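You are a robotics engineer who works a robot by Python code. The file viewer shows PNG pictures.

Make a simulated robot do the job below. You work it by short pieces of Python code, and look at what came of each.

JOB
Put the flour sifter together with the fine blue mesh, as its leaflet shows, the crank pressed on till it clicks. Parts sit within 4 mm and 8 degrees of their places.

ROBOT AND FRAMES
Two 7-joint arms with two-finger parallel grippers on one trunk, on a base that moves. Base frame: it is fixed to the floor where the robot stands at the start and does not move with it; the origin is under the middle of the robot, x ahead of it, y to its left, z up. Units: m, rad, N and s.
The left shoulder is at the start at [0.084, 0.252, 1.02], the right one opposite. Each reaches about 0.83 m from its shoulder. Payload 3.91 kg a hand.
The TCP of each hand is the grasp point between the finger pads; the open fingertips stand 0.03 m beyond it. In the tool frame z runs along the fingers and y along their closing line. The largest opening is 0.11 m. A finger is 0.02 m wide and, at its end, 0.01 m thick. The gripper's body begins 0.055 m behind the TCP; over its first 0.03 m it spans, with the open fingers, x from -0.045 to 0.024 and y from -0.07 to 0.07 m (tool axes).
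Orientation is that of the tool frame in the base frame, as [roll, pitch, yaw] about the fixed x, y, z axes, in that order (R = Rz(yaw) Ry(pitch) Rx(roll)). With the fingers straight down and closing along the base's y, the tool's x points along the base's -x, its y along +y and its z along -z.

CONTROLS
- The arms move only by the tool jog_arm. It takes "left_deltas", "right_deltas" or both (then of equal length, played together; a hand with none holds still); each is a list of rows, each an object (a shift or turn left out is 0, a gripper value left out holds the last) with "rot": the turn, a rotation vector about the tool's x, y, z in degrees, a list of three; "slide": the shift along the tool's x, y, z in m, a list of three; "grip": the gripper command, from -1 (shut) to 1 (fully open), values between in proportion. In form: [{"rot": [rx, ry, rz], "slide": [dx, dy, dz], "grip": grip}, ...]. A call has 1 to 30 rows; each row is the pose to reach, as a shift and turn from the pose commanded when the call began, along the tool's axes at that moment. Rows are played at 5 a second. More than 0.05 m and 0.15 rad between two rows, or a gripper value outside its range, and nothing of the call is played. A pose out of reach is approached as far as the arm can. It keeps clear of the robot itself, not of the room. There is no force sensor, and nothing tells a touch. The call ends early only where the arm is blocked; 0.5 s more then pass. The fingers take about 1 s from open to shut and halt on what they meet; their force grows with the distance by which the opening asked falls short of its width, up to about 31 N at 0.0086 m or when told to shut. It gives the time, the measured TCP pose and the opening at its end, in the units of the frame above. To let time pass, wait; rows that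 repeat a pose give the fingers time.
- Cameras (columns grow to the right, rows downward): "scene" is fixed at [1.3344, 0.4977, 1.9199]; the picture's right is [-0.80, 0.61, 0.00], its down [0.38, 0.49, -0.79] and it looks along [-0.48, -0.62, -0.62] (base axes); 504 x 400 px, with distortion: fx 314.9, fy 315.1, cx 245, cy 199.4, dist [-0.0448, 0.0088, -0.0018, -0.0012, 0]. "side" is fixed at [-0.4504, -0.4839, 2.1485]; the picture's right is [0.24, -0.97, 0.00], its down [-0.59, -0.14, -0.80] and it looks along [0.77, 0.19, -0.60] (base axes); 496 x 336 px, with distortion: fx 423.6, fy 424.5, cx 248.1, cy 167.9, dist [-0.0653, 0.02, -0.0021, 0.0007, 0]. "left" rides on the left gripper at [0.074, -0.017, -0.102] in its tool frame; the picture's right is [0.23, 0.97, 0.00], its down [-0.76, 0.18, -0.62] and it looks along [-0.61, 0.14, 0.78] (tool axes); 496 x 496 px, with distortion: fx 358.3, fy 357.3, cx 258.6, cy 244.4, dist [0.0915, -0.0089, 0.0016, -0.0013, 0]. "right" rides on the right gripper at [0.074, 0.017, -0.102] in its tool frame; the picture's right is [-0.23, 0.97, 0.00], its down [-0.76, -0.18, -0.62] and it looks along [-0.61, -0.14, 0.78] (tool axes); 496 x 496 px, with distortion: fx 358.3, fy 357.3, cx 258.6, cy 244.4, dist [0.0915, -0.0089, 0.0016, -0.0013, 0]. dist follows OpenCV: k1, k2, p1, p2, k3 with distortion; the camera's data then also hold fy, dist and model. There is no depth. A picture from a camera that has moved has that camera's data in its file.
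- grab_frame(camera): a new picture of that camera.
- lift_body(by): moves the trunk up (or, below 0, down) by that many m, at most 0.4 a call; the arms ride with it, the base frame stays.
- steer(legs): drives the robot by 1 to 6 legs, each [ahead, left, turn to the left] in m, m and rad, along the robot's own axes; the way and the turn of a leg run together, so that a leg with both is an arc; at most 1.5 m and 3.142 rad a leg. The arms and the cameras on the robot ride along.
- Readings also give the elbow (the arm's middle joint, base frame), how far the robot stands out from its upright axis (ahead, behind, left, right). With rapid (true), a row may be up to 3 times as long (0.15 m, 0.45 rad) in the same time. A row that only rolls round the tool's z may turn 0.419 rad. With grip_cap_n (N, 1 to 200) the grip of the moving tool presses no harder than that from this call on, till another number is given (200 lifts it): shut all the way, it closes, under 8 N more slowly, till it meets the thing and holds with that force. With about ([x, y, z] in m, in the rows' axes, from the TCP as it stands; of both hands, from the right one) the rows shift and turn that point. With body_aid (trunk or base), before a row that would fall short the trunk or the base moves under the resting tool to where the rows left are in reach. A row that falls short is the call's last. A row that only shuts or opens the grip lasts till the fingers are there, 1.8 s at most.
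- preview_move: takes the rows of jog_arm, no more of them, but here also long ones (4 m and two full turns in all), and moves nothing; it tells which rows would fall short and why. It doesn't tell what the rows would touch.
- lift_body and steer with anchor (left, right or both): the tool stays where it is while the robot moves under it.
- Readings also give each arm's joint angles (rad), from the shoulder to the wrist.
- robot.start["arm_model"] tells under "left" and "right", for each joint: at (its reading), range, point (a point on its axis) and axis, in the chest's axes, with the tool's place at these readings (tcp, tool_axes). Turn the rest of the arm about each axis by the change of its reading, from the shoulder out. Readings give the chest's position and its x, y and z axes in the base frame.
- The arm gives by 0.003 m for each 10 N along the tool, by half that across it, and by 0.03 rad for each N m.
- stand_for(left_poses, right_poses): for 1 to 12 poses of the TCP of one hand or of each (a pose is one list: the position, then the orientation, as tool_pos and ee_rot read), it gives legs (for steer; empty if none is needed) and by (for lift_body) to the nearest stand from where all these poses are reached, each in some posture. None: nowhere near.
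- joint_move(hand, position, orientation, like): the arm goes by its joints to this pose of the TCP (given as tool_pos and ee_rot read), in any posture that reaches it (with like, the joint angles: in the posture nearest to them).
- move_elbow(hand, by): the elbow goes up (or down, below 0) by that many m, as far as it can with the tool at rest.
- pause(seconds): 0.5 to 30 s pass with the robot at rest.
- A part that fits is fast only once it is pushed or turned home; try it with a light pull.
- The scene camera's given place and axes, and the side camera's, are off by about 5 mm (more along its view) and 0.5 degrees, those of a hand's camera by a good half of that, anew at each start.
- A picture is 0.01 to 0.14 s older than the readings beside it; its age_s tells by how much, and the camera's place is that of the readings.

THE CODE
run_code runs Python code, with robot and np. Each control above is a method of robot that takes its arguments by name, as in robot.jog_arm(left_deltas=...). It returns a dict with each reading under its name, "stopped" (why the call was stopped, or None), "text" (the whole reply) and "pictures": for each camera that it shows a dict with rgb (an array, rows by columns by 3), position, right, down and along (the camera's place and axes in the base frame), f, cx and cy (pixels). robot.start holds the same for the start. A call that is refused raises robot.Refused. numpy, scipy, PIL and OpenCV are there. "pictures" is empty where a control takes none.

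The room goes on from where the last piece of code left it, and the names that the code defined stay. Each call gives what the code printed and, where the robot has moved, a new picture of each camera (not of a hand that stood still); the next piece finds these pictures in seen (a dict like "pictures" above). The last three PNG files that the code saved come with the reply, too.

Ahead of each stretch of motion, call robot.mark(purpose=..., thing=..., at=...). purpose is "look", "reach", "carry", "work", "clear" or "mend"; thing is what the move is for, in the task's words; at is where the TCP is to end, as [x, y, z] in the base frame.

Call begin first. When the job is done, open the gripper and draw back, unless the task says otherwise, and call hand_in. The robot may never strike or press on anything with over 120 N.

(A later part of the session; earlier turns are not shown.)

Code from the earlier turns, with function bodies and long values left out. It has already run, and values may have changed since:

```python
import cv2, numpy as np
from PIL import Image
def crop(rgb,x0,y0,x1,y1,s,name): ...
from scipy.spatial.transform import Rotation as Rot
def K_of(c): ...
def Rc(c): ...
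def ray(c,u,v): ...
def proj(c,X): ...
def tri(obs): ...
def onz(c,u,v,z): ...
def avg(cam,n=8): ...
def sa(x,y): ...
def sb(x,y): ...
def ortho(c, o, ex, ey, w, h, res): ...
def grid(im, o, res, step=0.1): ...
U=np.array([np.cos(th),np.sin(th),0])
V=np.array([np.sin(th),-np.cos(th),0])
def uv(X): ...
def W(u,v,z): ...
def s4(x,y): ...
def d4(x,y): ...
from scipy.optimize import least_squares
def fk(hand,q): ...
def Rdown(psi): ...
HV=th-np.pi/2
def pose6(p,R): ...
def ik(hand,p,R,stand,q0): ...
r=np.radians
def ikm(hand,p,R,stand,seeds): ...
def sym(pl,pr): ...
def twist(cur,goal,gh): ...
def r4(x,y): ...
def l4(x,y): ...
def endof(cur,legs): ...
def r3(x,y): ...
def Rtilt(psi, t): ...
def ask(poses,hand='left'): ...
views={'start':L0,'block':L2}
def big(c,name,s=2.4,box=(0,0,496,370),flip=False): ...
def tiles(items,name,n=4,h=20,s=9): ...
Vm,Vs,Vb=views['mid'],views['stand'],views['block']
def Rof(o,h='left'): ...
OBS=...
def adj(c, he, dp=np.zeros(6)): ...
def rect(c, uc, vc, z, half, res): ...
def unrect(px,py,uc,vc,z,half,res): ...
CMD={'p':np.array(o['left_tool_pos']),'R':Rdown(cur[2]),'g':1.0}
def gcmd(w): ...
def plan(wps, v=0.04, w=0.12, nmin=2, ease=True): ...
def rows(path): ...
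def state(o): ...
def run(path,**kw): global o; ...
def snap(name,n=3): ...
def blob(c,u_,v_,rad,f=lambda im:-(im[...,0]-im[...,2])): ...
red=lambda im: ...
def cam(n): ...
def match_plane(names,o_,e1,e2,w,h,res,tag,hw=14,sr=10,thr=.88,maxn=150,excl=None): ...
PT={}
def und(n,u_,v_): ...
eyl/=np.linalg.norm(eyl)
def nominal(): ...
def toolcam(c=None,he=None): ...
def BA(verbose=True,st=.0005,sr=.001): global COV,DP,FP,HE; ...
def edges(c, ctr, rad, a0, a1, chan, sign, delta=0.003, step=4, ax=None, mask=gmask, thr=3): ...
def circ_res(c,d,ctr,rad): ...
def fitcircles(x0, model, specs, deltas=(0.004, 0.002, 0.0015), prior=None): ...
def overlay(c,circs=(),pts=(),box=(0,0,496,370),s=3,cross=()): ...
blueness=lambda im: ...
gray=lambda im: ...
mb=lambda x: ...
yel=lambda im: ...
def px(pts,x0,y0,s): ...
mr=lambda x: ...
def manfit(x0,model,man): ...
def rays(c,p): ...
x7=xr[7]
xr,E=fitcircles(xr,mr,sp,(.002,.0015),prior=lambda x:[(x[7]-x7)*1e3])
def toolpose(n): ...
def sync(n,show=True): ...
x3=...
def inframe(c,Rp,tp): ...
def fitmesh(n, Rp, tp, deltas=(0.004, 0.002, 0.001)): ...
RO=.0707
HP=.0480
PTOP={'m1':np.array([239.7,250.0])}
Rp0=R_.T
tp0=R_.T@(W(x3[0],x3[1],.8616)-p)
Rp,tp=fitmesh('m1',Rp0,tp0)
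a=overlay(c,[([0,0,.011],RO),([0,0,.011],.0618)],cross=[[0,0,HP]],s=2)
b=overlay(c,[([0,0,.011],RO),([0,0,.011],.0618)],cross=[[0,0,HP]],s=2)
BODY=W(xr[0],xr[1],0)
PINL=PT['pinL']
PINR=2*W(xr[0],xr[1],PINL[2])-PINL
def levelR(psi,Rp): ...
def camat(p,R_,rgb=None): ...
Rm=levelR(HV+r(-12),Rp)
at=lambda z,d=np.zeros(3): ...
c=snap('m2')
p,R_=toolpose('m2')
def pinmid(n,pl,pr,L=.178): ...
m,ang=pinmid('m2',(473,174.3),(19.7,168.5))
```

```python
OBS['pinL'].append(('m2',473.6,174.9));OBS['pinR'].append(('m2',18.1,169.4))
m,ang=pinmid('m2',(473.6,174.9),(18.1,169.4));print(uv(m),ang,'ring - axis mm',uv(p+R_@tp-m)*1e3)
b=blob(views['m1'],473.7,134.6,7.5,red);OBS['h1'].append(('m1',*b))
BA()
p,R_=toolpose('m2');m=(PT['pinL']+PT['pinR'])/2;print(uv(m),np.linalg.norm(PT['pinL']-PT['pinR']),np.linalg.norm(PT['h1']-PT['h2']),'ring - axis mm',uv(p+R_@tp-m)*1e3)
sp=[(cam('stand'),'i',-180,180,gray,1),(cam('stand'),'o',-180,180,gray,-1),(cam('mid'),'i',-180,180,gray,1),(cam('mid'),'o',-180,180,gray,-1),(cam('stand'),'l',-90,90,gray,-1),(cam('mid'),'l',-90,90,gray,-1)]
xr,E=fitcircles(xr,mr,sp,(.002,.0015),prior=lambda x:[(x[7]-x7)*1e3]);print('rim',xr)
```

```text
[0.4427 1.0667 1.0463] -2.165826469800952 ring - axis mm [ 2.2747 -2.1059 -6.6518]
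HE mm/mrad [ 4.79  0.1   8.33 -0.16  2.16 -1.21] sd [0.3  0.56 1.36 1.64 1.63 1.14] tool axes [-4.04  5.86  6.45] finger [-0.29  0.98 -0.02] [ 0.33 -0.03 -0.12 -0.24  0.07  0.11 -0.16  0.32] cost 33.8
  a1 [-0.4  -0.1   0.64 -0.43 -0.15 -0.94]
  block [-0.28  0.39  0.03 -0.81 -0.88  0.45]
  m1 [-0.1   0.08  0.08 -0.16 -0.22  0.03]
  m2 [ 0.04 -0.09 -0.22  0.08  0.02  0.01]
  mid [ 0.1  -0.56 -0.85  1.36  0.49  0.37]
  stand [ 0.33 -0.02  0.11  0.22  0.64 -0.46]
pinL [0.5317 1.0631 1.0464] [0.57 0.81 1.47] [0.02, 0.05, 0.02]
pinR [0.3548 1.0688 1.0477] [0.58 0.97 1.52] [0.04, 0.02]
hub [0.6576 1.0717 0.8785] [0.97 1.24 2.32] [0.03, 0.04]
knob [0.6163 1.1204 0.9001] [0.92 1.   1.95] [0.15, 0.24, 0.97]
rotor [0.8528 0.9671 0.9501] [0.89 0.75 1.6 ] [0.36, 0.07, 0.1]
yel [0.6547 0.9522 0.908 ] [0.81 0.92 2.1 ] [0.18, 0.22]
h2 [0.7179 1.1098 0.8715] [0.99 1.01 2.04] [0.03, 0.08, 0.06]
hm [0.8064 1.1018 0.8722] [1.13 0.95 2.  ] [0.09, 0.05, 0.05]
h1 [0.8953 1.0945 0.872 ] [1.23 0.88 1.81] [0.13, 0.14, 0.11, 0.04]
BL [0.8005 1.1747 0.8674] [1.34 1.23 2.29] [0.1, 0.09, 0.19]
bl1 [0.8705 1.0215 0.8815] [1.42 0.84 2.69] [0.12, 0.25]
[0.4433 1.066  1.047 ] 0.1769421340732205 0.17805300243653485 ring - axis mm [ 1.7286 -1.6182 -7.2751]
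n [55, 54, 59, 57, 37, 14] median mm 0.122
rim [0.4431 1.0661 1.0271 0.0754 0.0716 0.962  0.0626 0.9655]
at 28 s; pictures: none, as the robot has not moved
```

```python
def track(n0,n1,pt,X,hw=11,sr=8):
    # follow a feature from view n0 to n1, by plan views about its place X
    res=.00025;half=(hw+sr)*4*res;a=[cv2.cvtColor(rect(cam(n),*uv(X),half,res),cv2.COLOR_RGB2GRAY).astype(np.float32) for n in(n0,n1)]
    k=sr*4;s_=cv2.matchTemplate(a[1],a[0][k:-k,k:-k],cv2.TM_CCOEFF_NORMED);_,mx,_,(x,y)=cv2.minMaxLoc(s_)
    X0=onz(cam(n0),*pt,X[2]);return proj(cam(n1),X0-(x-k)*res*U-(y-k)*res*V)[0],mx
def move(d,g=None,R_=None,v=.02,nmin=2,**kw):
    return run(plan([(CMD['p']+np.array(d),CMD['R'] if R_ is None else R_,CMD['g'] if g is None else g)],v=v,nmin=nmin),**kw)
move(W(-.0019,.0018,-.009))
c=snap('m3');p,R_=toolpose('m3');print('ring',uv(p+R_@tp))
pl=proj(cam('m3'),PT['pinL'])[0];pr=proj(cam('m3'),PT['pinR'])[0]
tiles([(c,*pr),(c,*pl)],'a.png',n=2,h=20,s=14);print(pl,pr)
```

```text
t 29.2 stopped None TCP uv [0.444  1.0649 1.0709] err mm [ 2.3 -1.1 -1. ] rot err deg [0.33 0.09 0.06] width 0.0131 q [-0.061, 2.288, 0.396, 2.112, -1.241, 1.042, -2.07] elbow [0.71 0.9  1.37] chest z 1.1879
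ring [0.4438 1.066  1.0288]
[490.3994 190.2903] [  4.8116 183.717 ]
at 29 s; pictures: scene, left, side, a.png
```

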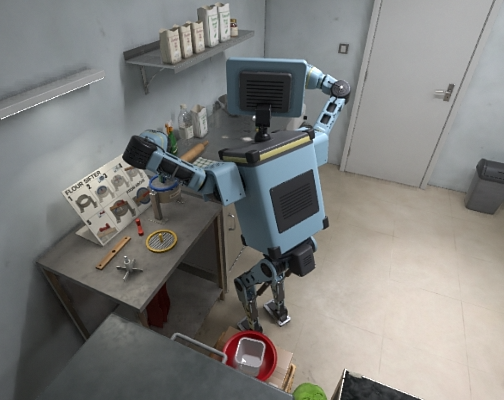

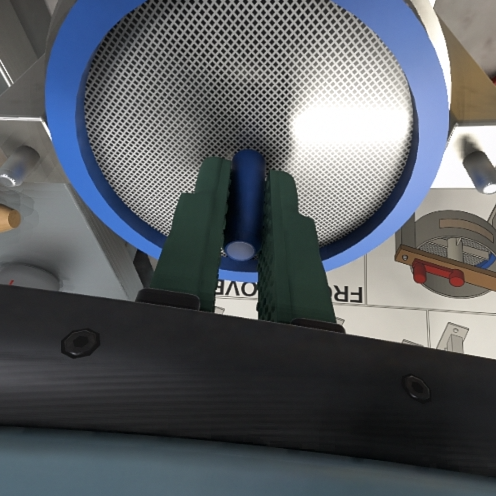

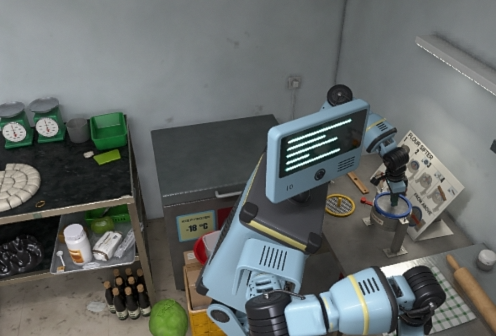

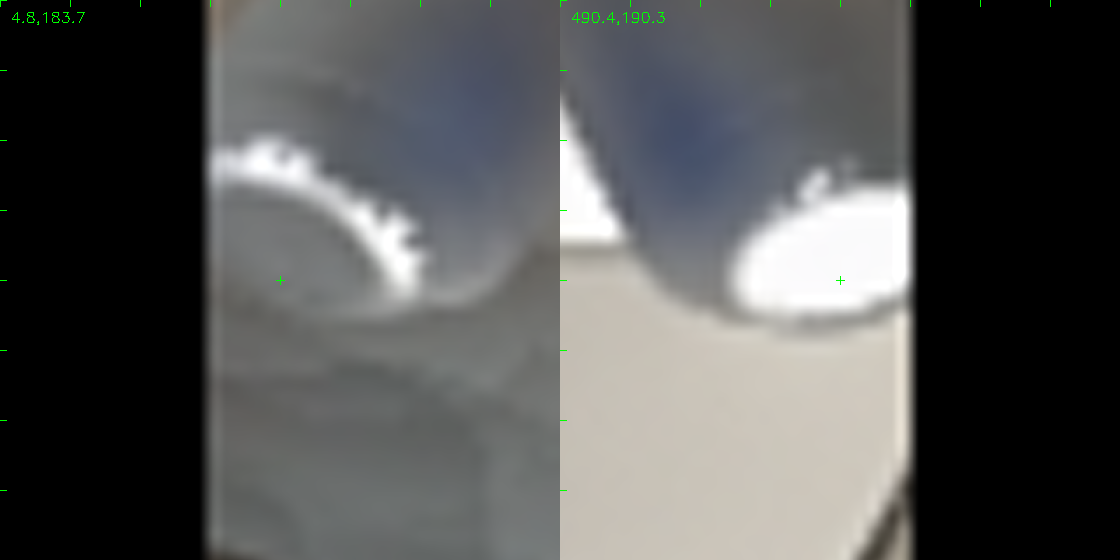

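```python
pl3=(490.4+(842-840)/14,190.3+(254-280)/14);pr3=(4.8+(292-280)/14,183.7+(248-280)/14)
for L in(.177,.178):
    m,ang=pinmid('m3',pl3,pr3,L);print(uv(m),ang,'ring - axis mm',uv(p+R_@tp-m)*1e3)
big(views['m3'],'a.png',3)
```

```text
[0.4429 1.0656 1.0463] -2.120751899209936 ring - axis mm [  0.9134   0.4349 -17.547 ]
[0.4429 1.0661 1.0457] -2.1207518992099423 ring - axis mm [  0.9598  -0.0591 -16.9491]
at 29 s; pictures: a.png
```

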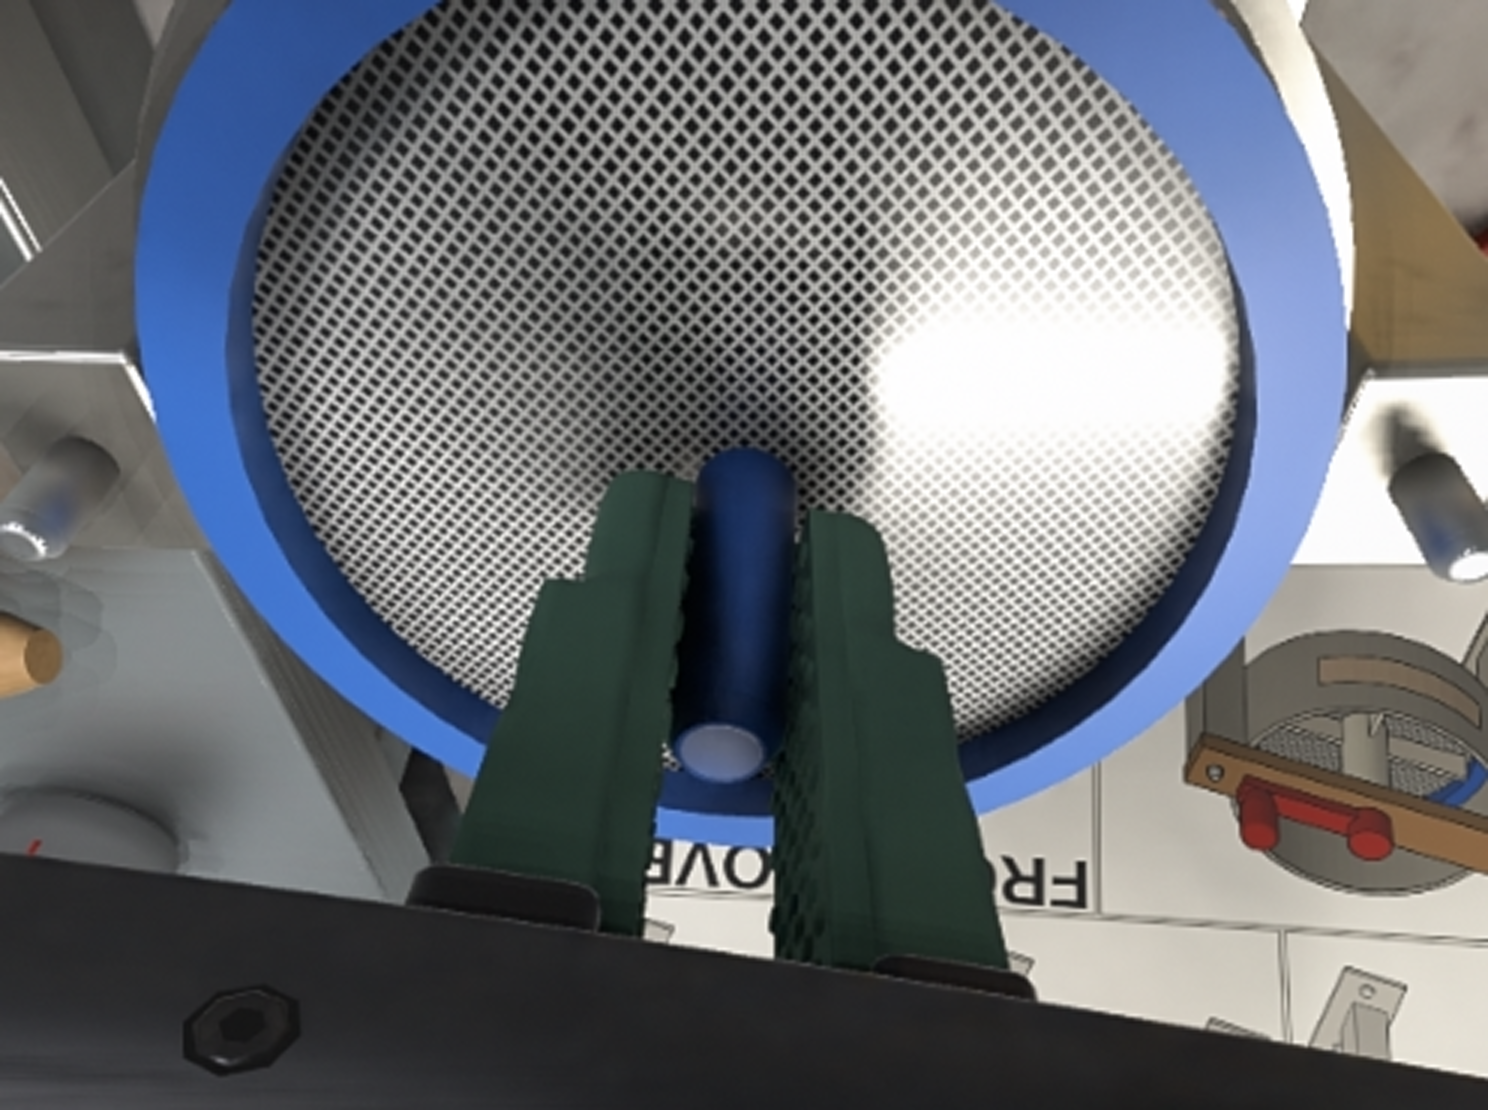

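```python
p0=CMD['p'].copy();R0c=CMD['R']
run([(p0+W(-.001,0,-.0005),R0c,-1.),(p0+W(-.001,0,-.004),R0c,-1.),(p0+W(-.001,0,-.011),R0c,-1.),(p0+W(-.001,0,-.020),R0c,-1.)])
c=snap('m4');PTOP['m4']=PTOP['m1'];HP=.0488
Rq,tq=fitmesh('m4',Rp,tp);print(tq,np.degrees(np.arcsin(Rq[:2,2])))
p,R_=toolpose('m4');print('ring',uv(p+R_@tq))
Image.fromarray(overlay(cam('m4'),[mr(xr)['o'],mr(xr)['i']])).save('a.png')
```

```text
t 30.4 stopped None TCP uv [0.444  1.0663 1.051 ] err mm [ 3.3  0.3 -0.9] rot err deg [0.33 0.09 0.06] width 0.0131 q [-0.106, 2.293, 0.382, 2.119, -1.285, 0.997, -2.04] elbow [0.7  0.91 1.37] chest z 1.1878
m4 58 0.0344777614234848 [ 2.8537  1.859  -0.1526  0.0875]
[0.006  0.     0.0415] [-10.4769   0.1444]
ring [0.4438 1.0679 1.0102]
at 30 s; pictures: scene, left, side, a.png
```

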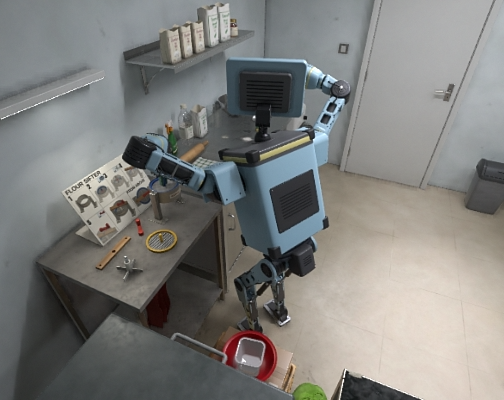

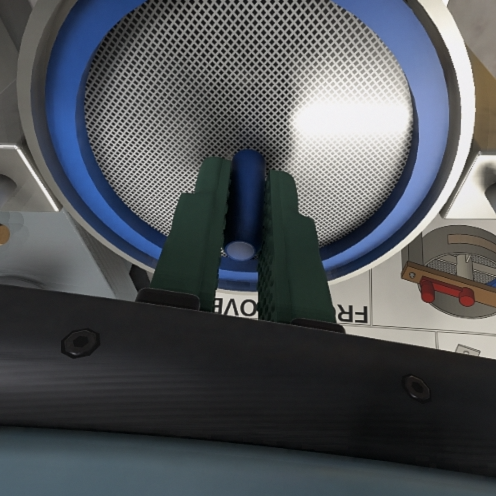

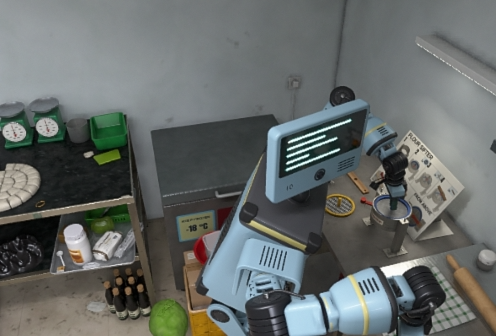

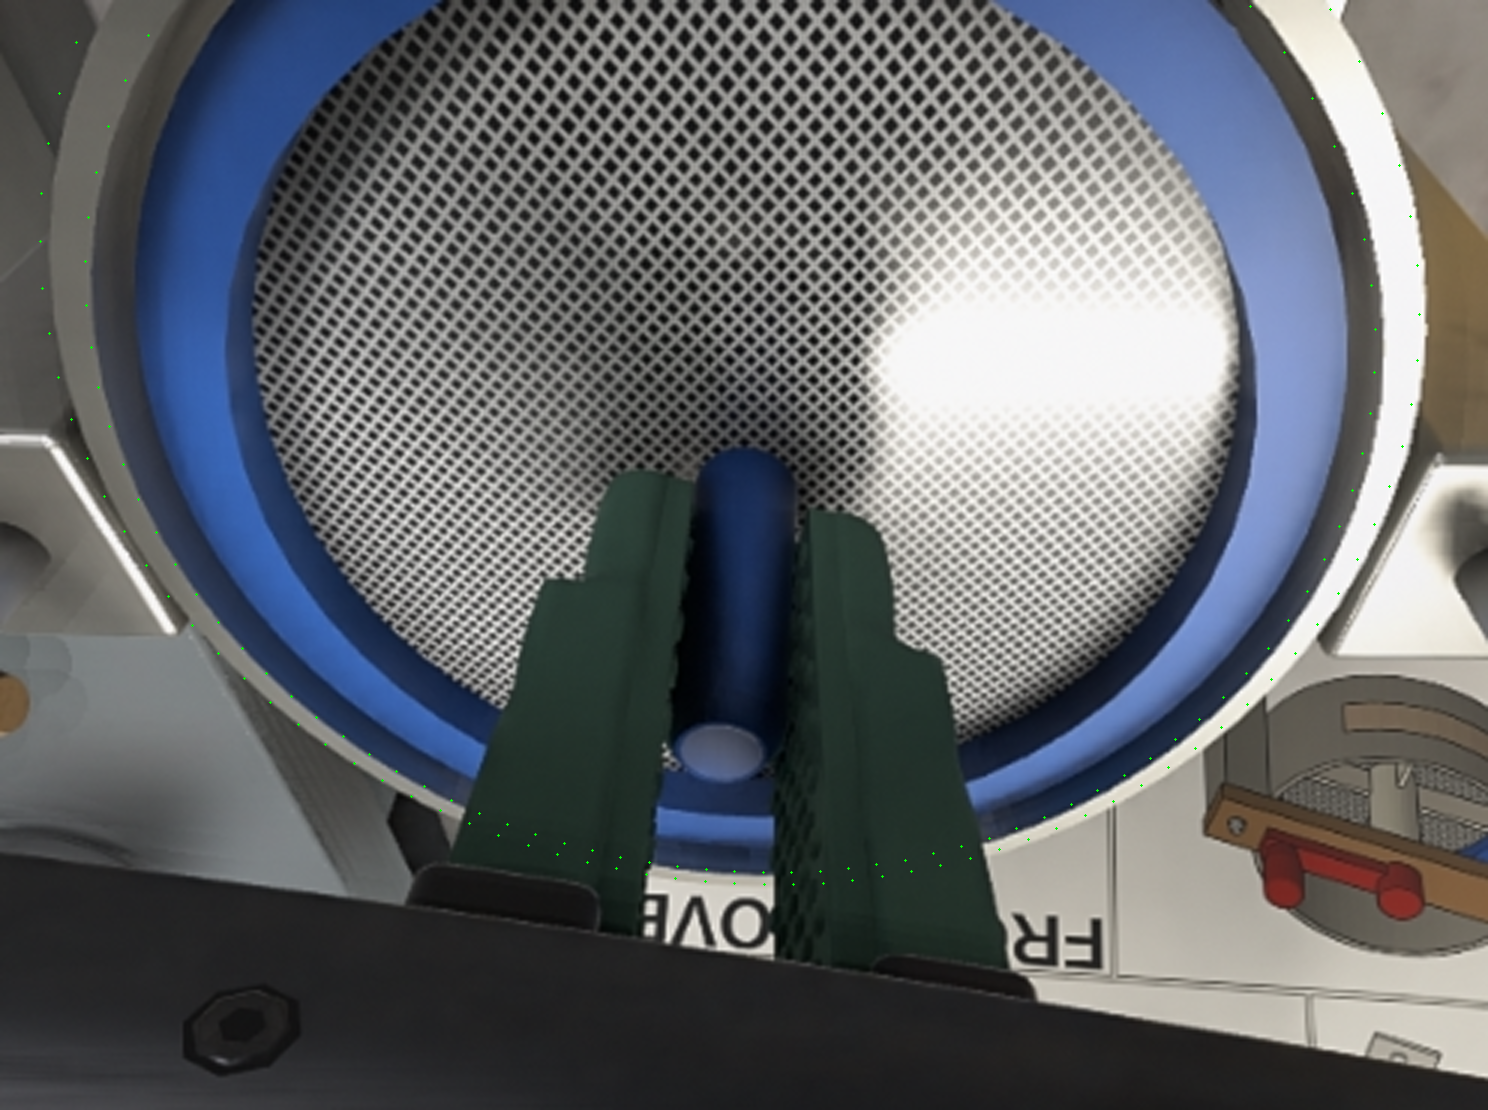

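```python
def rimfit(n,rng=((-120,-40),(40,120)),mask=None):
    c=cam(n);sp=[(c,'i',a,b,gray,1,mask) for a,b in rng]
    x,E=fitcircles(xr,mr,sp,(.003,.0015,.001),prior=lambda x:np.r_[(x[3:]-xr[3:])*1e5]);return x
x=rimfit('m4');d=uv(p+R_@tq)-x[:3];print(x[:3],'ring - rim',d*1e3)
dz=-(x[2]+d[2]-(x[2]-xr[2]+.966));print(dz)
move(W(-d[0],-d[1],dz),v=.012)
c=snap('m5');PTOP['m5']=PTOP['m1'];Rq,tq=fitmesh('m5',Rp,tp);print(tq,np.degrees(np.arcsin(Rq[:2,2])))
p,R_=toolpose('m5');print('ring',uv(p+R_@tq))
Image.fromarray(overlay(cam('m5'),[mr(xr)['o'],mr(xr)['i']])).save('a.png')
```

```text
n [21, 21] median mm 0.04
[0.4438 1.0663 1.0276] ring - rim [  0.0062   1.6087 -17.3631]
-0.043756118079592454
t 31.6 stopped None TCP uv [0.4428 1.0635 1.0078] err mm [ 2.1 -0.9 -0.3] rot err deg [0.21 0.07 0.06] width 0.0131 q [-0.201, 2.306, 0.349, 2.147, -1.4, 0.895, -1.955] elbow [0.69 0.93 1.36] chest z 1.1879
m5 53 0.03912507442804802 [ 4.2249  0.2679 -0.2974  0.0152]
[0.006  0.     0.0416] [-10.3213   0.2456]
ring [0.4426 1.0652 0.9649]
at 32 s; pictures: scene, left, side, a.png
```

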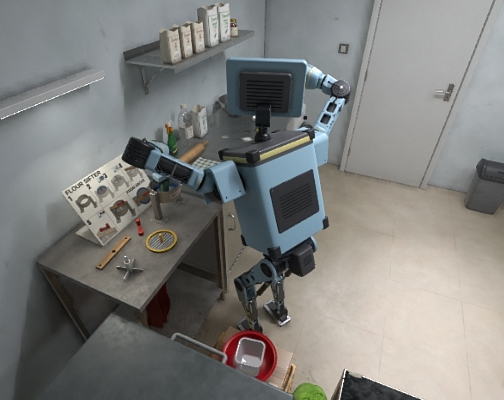

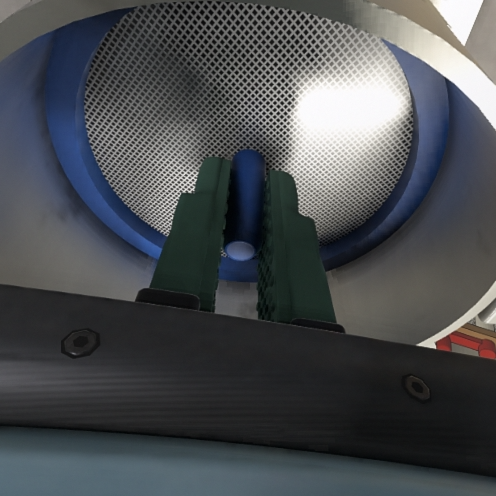

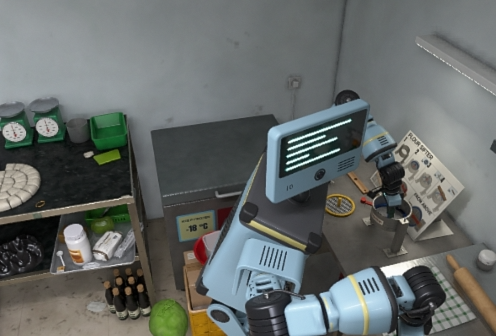

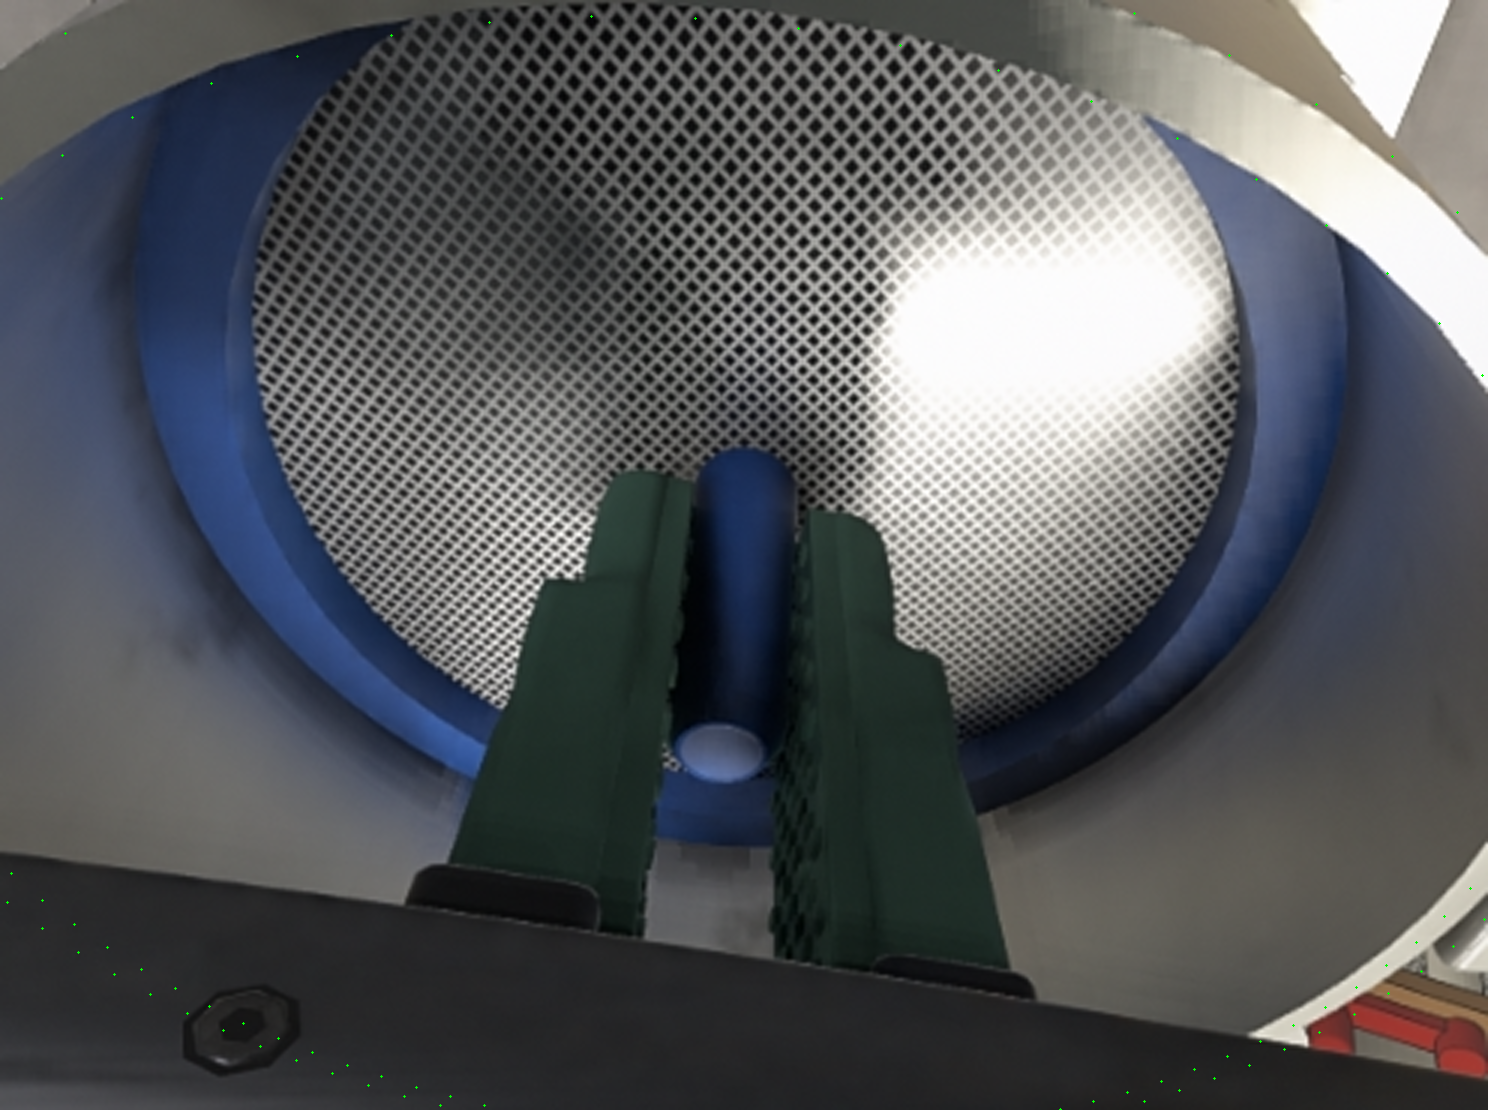

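```python
p0=CMD['p'].copy();R0c=CMD['R']
robot.mark(purpose="carry",thing="fine blue mesh",at=[float(x) for x in p0-[0,0,.0015]])
run([(p0-[0,0,.0015],R0c,-1.)]);snap('m6',1);Rq,tq=fitmesh('m5',Rp,tp);p,R_=toolpose('m6');print('ring',uv(p+R_@tq))
sync('m6');p0=CMD['p'].copy();R0c=CMD['R']
w=W(.47,1.03,1.135)
robot.mark(purpose="clear",thing="fine blue mesh",at=[float(x) for x in w])
first=[(p0,R0c,gcmd(.035))]
CM=dict(CMD);CMD['g']=gcmd(.035)
rest=plan([(p0+[0,0,.05],Rtilt(HV+r(-12),r(9)),gcmd(.045)),(W(.448,1.055,1.105),Rtilt(HV+r(-8),r(4)),gcmd(.06)),(w,Rdown(HV+r(-4)),gcmd(.075))],v=.03)
run(first+rest)
c=snap('r0')
Image.fromarray(overlay(cam('r0'),[mr(xr)['o'],(W(xr[0],xr[1],.9765),.0618)],cross=[W(xr[0],xr[1],.9655+HP),PT['pinL'],PT['pinR']])).save('a.png')
```

```text
t 32.1 stopped None TCP uv [0.4425 1.0623 1.0069] err mm [ 1.8 -2.   0.3] rot err deg [0.21 0.07 0.06] width 0.0131 q [-0.204, 2.309, 0.353, 2.143, -1.4, 0.894, -1.955] elbow [0.69 0.93 1.36] chest z 1.1875
m5 53 0.03912507442804802 [ 4.2249  0.2679 -0.2974  0.0152]
ring [0.4415 1.066  0.9641]
cam-vs-reading mm [-0.6  2.2 -0.8] deg [-0.08 -0.03  0.03]
t 34.0 stopped None TCP uv [0.4716 1.0292 1.1359] err mm [ 1.6 -0.8  0.9] rot err deg [-0.29  0.01  0.14] width 0.0754 q [0.108, 2.239, 0.414, 2.061, -0.972, 1.332, -2.091] elbow [0.73 0.88 1.38] chest z 1.1874
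at 34 s; pictures: scene, left, side, a.png
```

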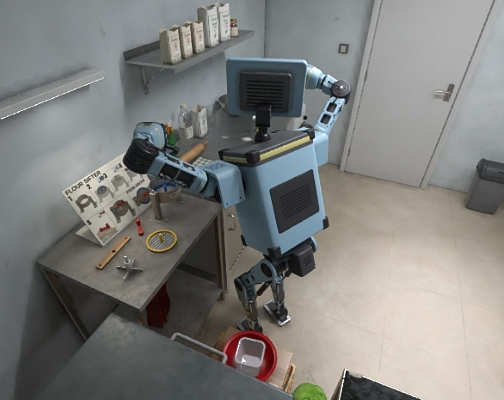

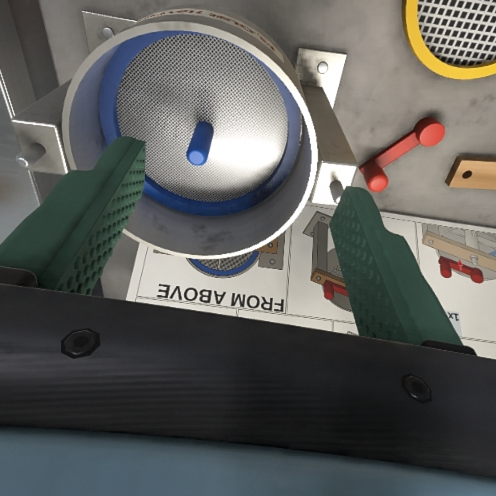

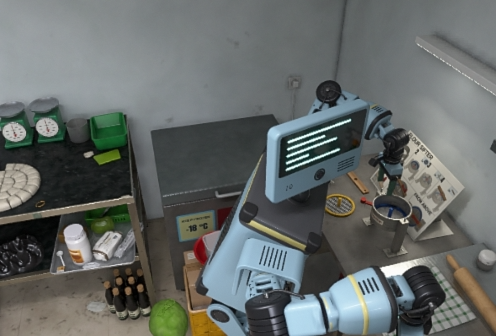

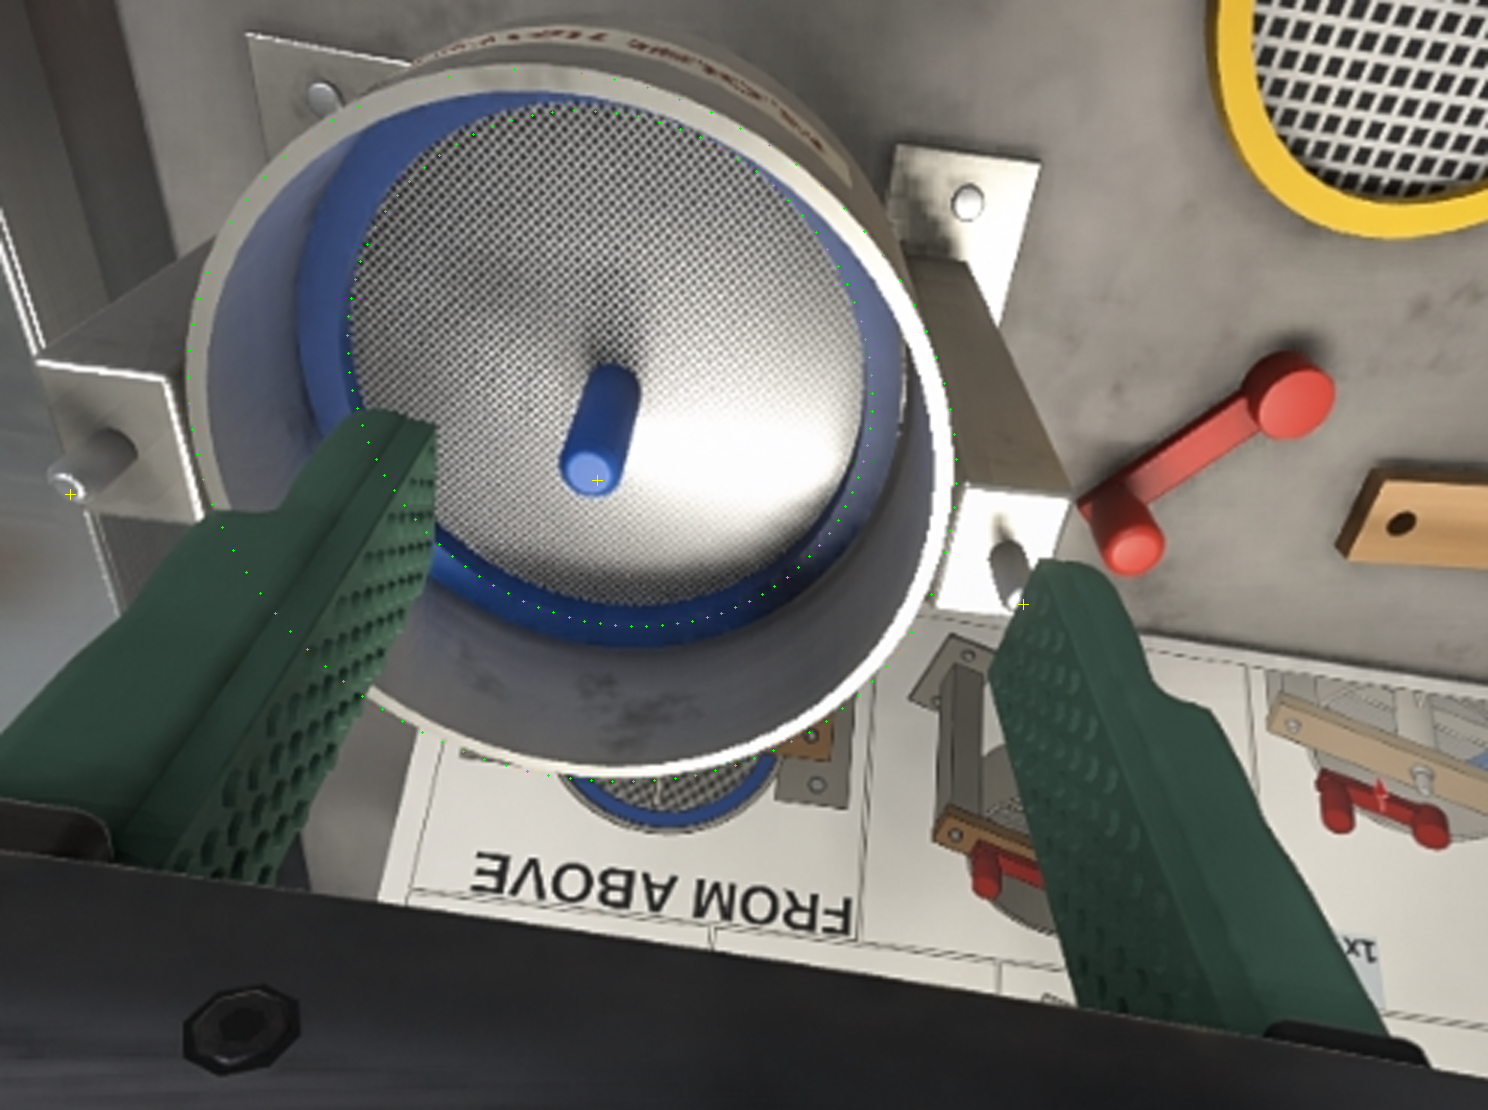

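```python
def vmask(n,extra=None):
    im=cv2.GaussianBlur(views[n]['rgb'].astype(np.float32),(0,0),1);g=((im[...,1]>im[...,0]*1.22+2)&(im[...,1]>im[...,2]*1.03)).astype(np.uint8)
    g=cv2.dilate(cv2.morphologyEx(cv2.morphologyEx(g,cv2.MORPH_OPEN,np.ones((3,3),np.uint8)),cv2.MORPH_CLOSE,np.ones((9,9),np.uint8)),np.ones((7,7),np.uint8))
    m=np.where(g>0,0,255).astype(np.uint8);cv2.fillPoly(m,[np.array([[0,262],[250,292],[496,338],[496,496],[0,496]])],0)
    if extra is not None: cv2.fillPoly(m,[np.array(e) for e in extra],0)
    return m
def addview(n,refs=('stand','mid','a1'),extra=None,hw=14,sr=10,thr=.88):
    # find the known leaflet points in a new view
    res=.0006;mk=vmask(n,extra);c=cam(n);cnt=0;hs=(hw+sr)
    for k in [k for k in OBS if k.startswith('_L')]:
        OBS[k]=[a for a in OBS[k] if a[0]!=n];X=PT[k]
        cs=proj(c,[X+res*hw*(a*U+b*eyl) for a in(-1,0,1) for b in(-1,0,1)])
        if (X-c['position'])@c['along']<.05 or cs.min()<3 or cs.max()>492 or mk[cs[:,1].astype(int),cs[:,0].astype(int)].min()==0: continue
        ref=[a for rn in refs for a in OBS[k] if a[0]==rn]
        if not ref: continue
        rn,ru,rv=ref[0];oo,d=ray(cam(rn),ru,rv);X=oo+d*((X-oo)@d)
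        g=lambda cc,h:cv2.GaussianBlur(cv2.cvtColor(ortho(cc,X+h*res*(U+eyl),-U,-eyl,(2*h+1.01)*res,(2*h+1.01)*res,res),cv2.COLOR_RGB2GRAY).astype(np.float32),(0,0),1.5)
        s_=cv2.matchTemplate(g(c,hs),g(cam(rn),hs)[sr:-sr,sr:-sr],cv2.TM_CCOEFF_NORMED);_,mx,_,(a,b)=cv2.minMaxLoc(s_)
        if mx<thr or a in(0,2*sr) or b in (0,2*sr): continue
        Hs=np.array([[s_[b,a-1]-2*mx+s_[b,a+1],(s_[b+1,a+1]+s_[b-1,a-1]-s_[b+1,a-1]-s_[b-1,a+1])/4],[0,s_[b-1,a]-2*mx+s_[b+1,a]]]);Hs[1,0]=Hs[0,1]
        if np.linalg.eigvalsh(-Hs)[0]<.004: continue
        dd=-np.linalg.solve(Hs,[(s_[b,a+1]-s_[b,a-1])/2,(s_[b+1,a]-s_[b-1,a])/2])
        OBS[k].append((n,*proj(c,X-(a+dd[0]-sr)*res*U-(b+dd[1]-sr)*res*eyl)[0]));cnt+=1
    print(n,'leaflet points',cnt)
addview('r0');addview('m2',extra=[[[40,0],[455,0],[455,150],[400,245],[330,280],[150,280],[40,150]]]);addview('m1',extra=[[[40,0],[455,0],[455,150],[400,245],[330,280],[150,280],[40,150]]])
c=views['r0'];b=blob(c,467,174,7,red);OBS['h2'].append(('r0',*b))
tiles([(c,*b),(c,21.5,162),(c,196.5,156.5),(c,430.5,133.5),(c,377.5,183),(c,322,67.5),(Vm,178,109.5),(c,106.5,32)],'a.png')
```

```text
r0 leaflet points 22
m2 leaflet points 10
m1 leaflet points 3
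at 34 s; pictures: a.png
```

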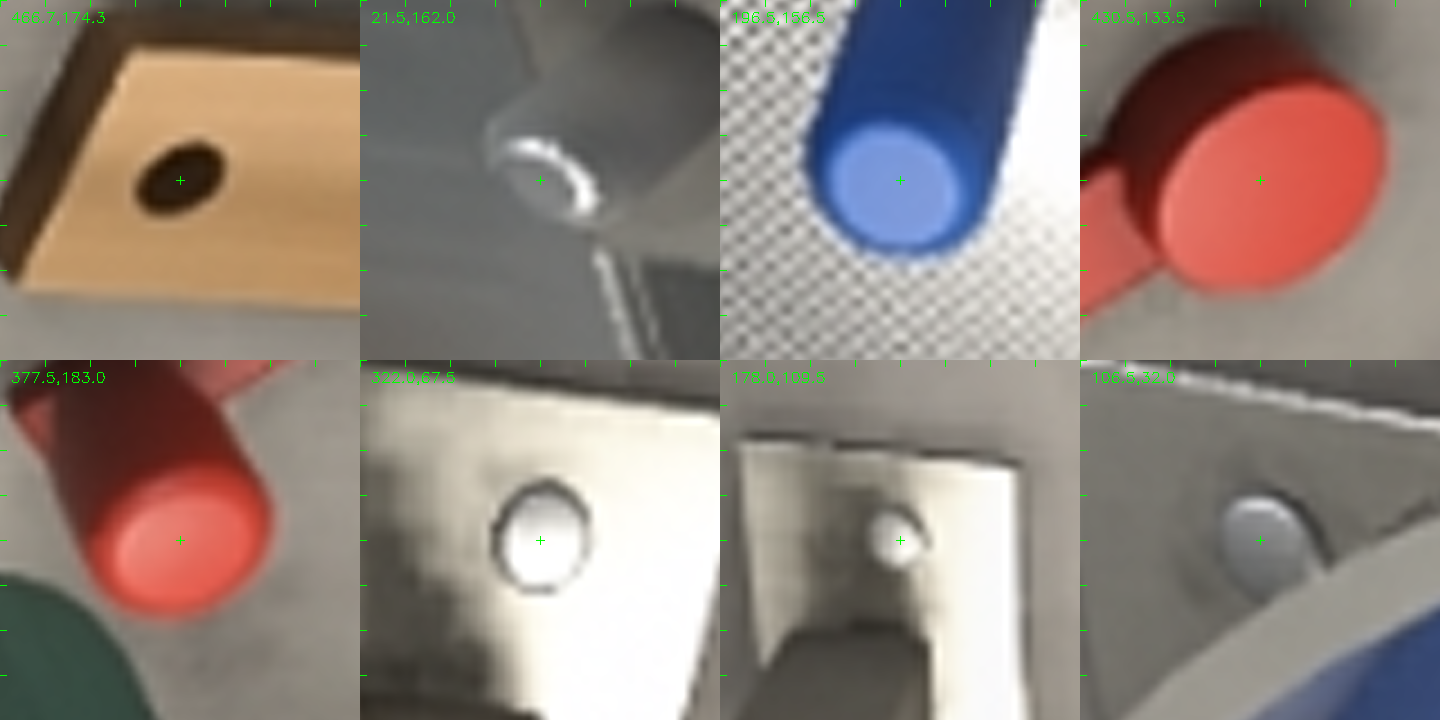

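```python
OBS['pinR'].append(('r0',21.7,162.3));OBS['hub'].append(('r0',432.0,134.3));OBS['knob'].append(('r0',377.8,183.6));OBS['knob']=[a for a in OBS['knob'] if a[0]!='block']
OBS['boltL']=[('r0',322.1,67.5),('mid',177.6,109.3)]
BA()
sp=[(cam('stand'),'i',-180,180,gray,1),(cam('stand'),'o',-180,180,gray,-1),(cam('mid'),'i',-180,180,gray,1),(cam('mid'),'o',-180,180,gray,-1),(cam('stand'),'l',-90,90,gray,-1),(cam('mid'),'l',-90,90,gray,-1),(cam('r0'),'i',-180,180,gray,1,vmask('r0')),(cam('r0'),'o',120,240,gray,-1,vmask('r0'))]
xr,E=fitcircles(xr,mr,sp,(.002,.001),prior=lambda x:[(x[7]-x7)*1e3]);print('rim',xr)
c=cam('r0');mk=vmask('r0')
xm,E=fitcircles([xr[0],xr[1],.9765,.0707,.0618,.9655],mb,[(c,'it',110,250,blueness,1,mk),(c,'ot',-100,100,blueness,-1,mk)],(.003,.0015),prior=lambda x:np.r_[(x[3:]-[.0707,.0618,.9655])*1e5]);print('mesh',xm)
for z in(1.012,1.0135,1.015): print(uv(onz(c,195.9,157.2,z)))
Image.fromarray(overlay(c,[mr(xr)['o'],mb(xm)['it'],mb(xm)['ot']],E,(0,0,360,280),4)).save('a.png')
```

```text
HE mm/mrad [ 4.8   0.21  8.45  0.48  2.09 -1.33] sd [0.26 0.53 1.3  1.51 1.39 1.05] tool axes [-4.2   5.91  6.48] finger [-0.3   0.92 -0.08] [ 0.34 -0.06 -0.12 -0.27  0.06  0.13 -0.16  0.34] cost 39.9
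  a1 [-0.35 -0.3   0.59 -0.17 -0.12 -0.69]
  block [-0.3   0.4   0.05 -0.79 -0.92  0.58]
  m1 [ 0.    0.24  0.12 -0.21  0.19 -0.89]
  m2 [-0.09 -0.43 -0.2   0.38 -0.69 -0.1 ]
  mid [ 0.07 -0.63 -0.84  1.46  0.48  0.61]
  r0 [ 0.23  0.51  0.02 -0.92  0.19  0.48]
  stand [ 0.14 -0.    0.08  0.5   0.77 -0.6 ]
pinL [0.5315 1.063  1.0459] [0.53 0.74 1.39] [0.08, 0.27, 0.09]
pinR [0.3545 1.0687 1.0474] [0.52 0.9  1.45] [0.02, 0.01, 0.03]
hub [0.6575 1.0709 0.8789] [0.78 0.84 1.61] [0.15, 0.04, 0.11]
knob [0.6159 1.12   0.9008] [0.88 0.89 1.82] [0.23, 0.36, 0.33]
rotor [0.8527 0.9669 0.95  ] [0.79 0.72 1.51] [0.36, 0.07, 0.11]
yel [0.6547 0.9518 0.9081] [0.72 0.88 1.96] [0.18, 0.21]
h2 [0.7178 1.1092 0.8722] [0.81 0.85 1.57] [0.09, 0.16, 0.05, 0.13]
hm [0.8063 1.1014 0.8722] [0.97 0.91 1.89] [0.09, 0.04, 0.05]
h1 [0.8951 1.0942 0.8721] [1.07 0.85 1.72] [0.13, 0.2, 0.06, 0.12]
BL [0.8003 1.1743 0.8674] [1.17 1.18 2.17] [0.1, 0.09, 0.19]
bl1 [0.8703 1.0212 0.8815] [1.32 0.81 2.63] [0.12, 0.24]
boltL [0.5364 1.0313 0.8652] [0.7  0.86 1.98] [0.04, 0.06]
n [55, 54, 59, 57, 37, 14, 80, 31] median mm 0.132
rim [0.4428 1.0661 1.0265 0.0754 0.0716 0.9614 0.0625 0.9655]
n [35, 42] median mm 0.134
mesh [0.4415 1.0659 0.9759 0.0707 0.0618 0.9655]
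[0.4414 1.0666 1.012 ]
[0.4416 1.0658 1.0135]
[0.4417 1.0651 1.015 ]
at 34 s; pictures: a.png
```

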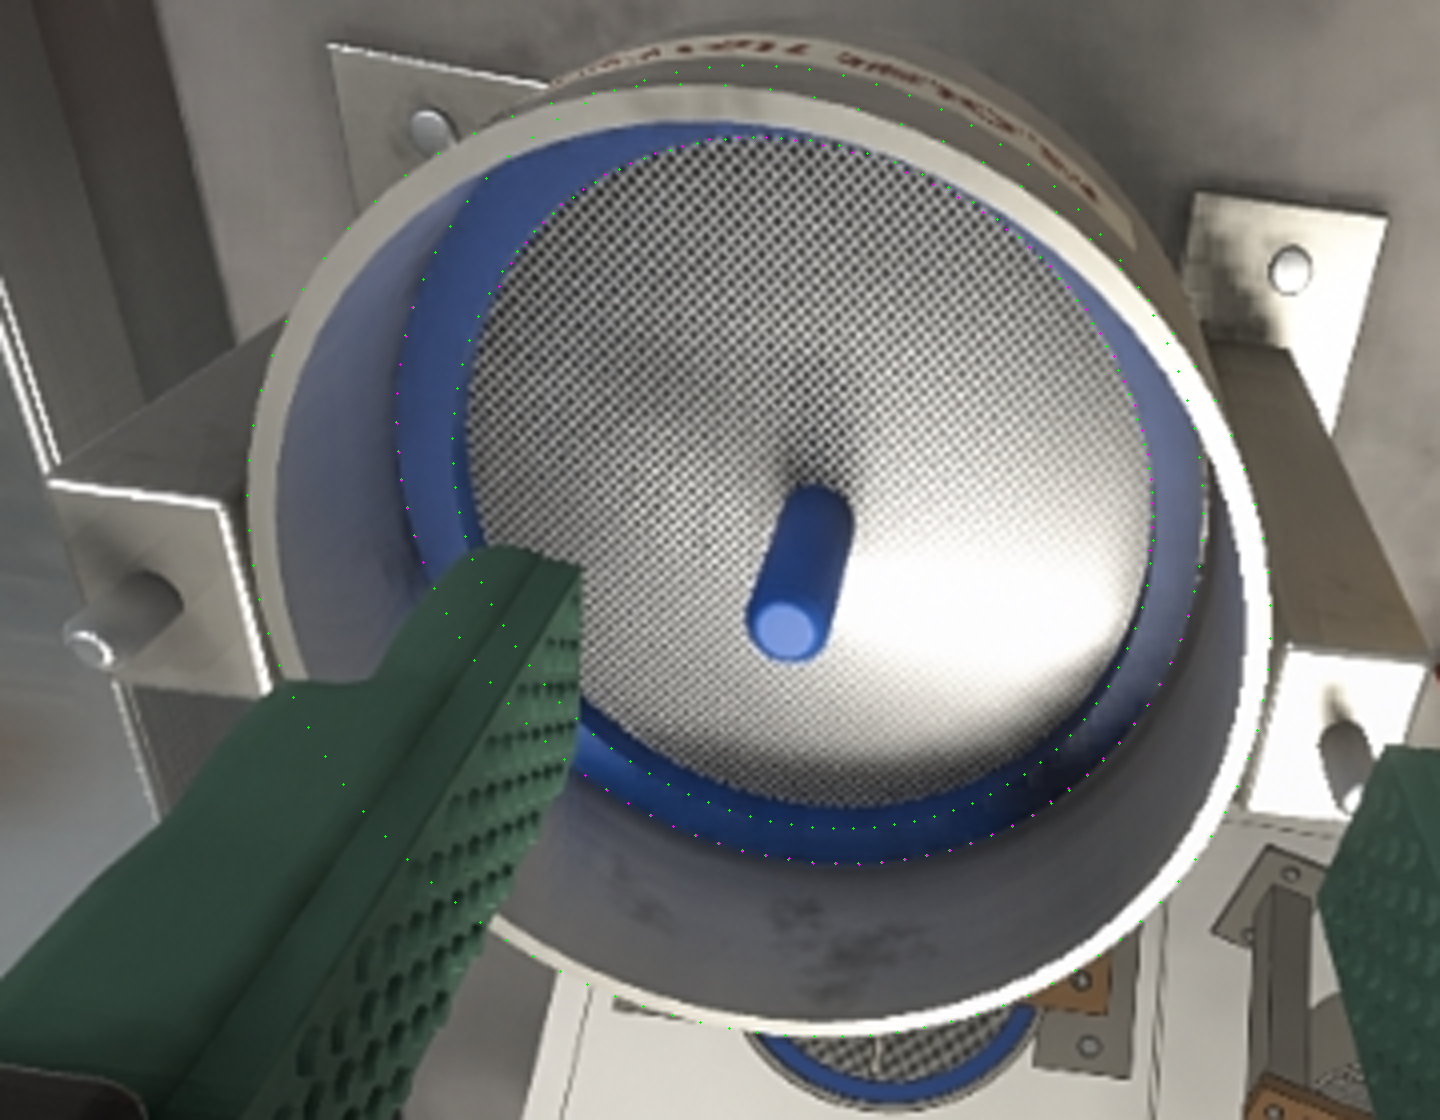

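```python
sync('r0')
ROT=PT['rotor'].copy();Rr=Rdown(HV+r(18))
robot.mark(purpose="reach",thing="rotor",at=[float(ROT[0]),float(ROT[1]),0.92])
pth=plan([(W(.66,.98,1.115),Rdown(HV+r(7)),gcmd(.075)),(W(.83,.966,1.04),Rr,gcmd(.07)),(np.r_[ROT[:2],.995],Rr,gcmd(.07))])
pv=robot.preview_move(left_deltas=rows(pth+[(np.r_[ROT[:2],.915],Rr,0.)]))['text'];print(pv)
if 'every row' in pv:
    run(pth);c=snap('r1')
    Image.fromarray(overlay(cam('r1'),cross=[ROT,PT['bl1']])).save('a.png')
```

```text
cam-vs-reading mm [-0.3  0.4 -0.2] deg [ 0.11 -0.02 -0.04]
every row is in reach
t 37.1 stopped None TCP uv [0.8516 0.9662 0.9927] err mm [-1.1 -0.7 -2.3] rot err deg [ 0.37 -0.14 -0.43] width 0.0697 q [1.295, 2.25, -1.353, 1.911, -1.272, 1.155, -2.723] elbow [0.86 0.68 1.3 ] chest z 1.1876
at 37 s; pictures: scene, left, side, a.png
```

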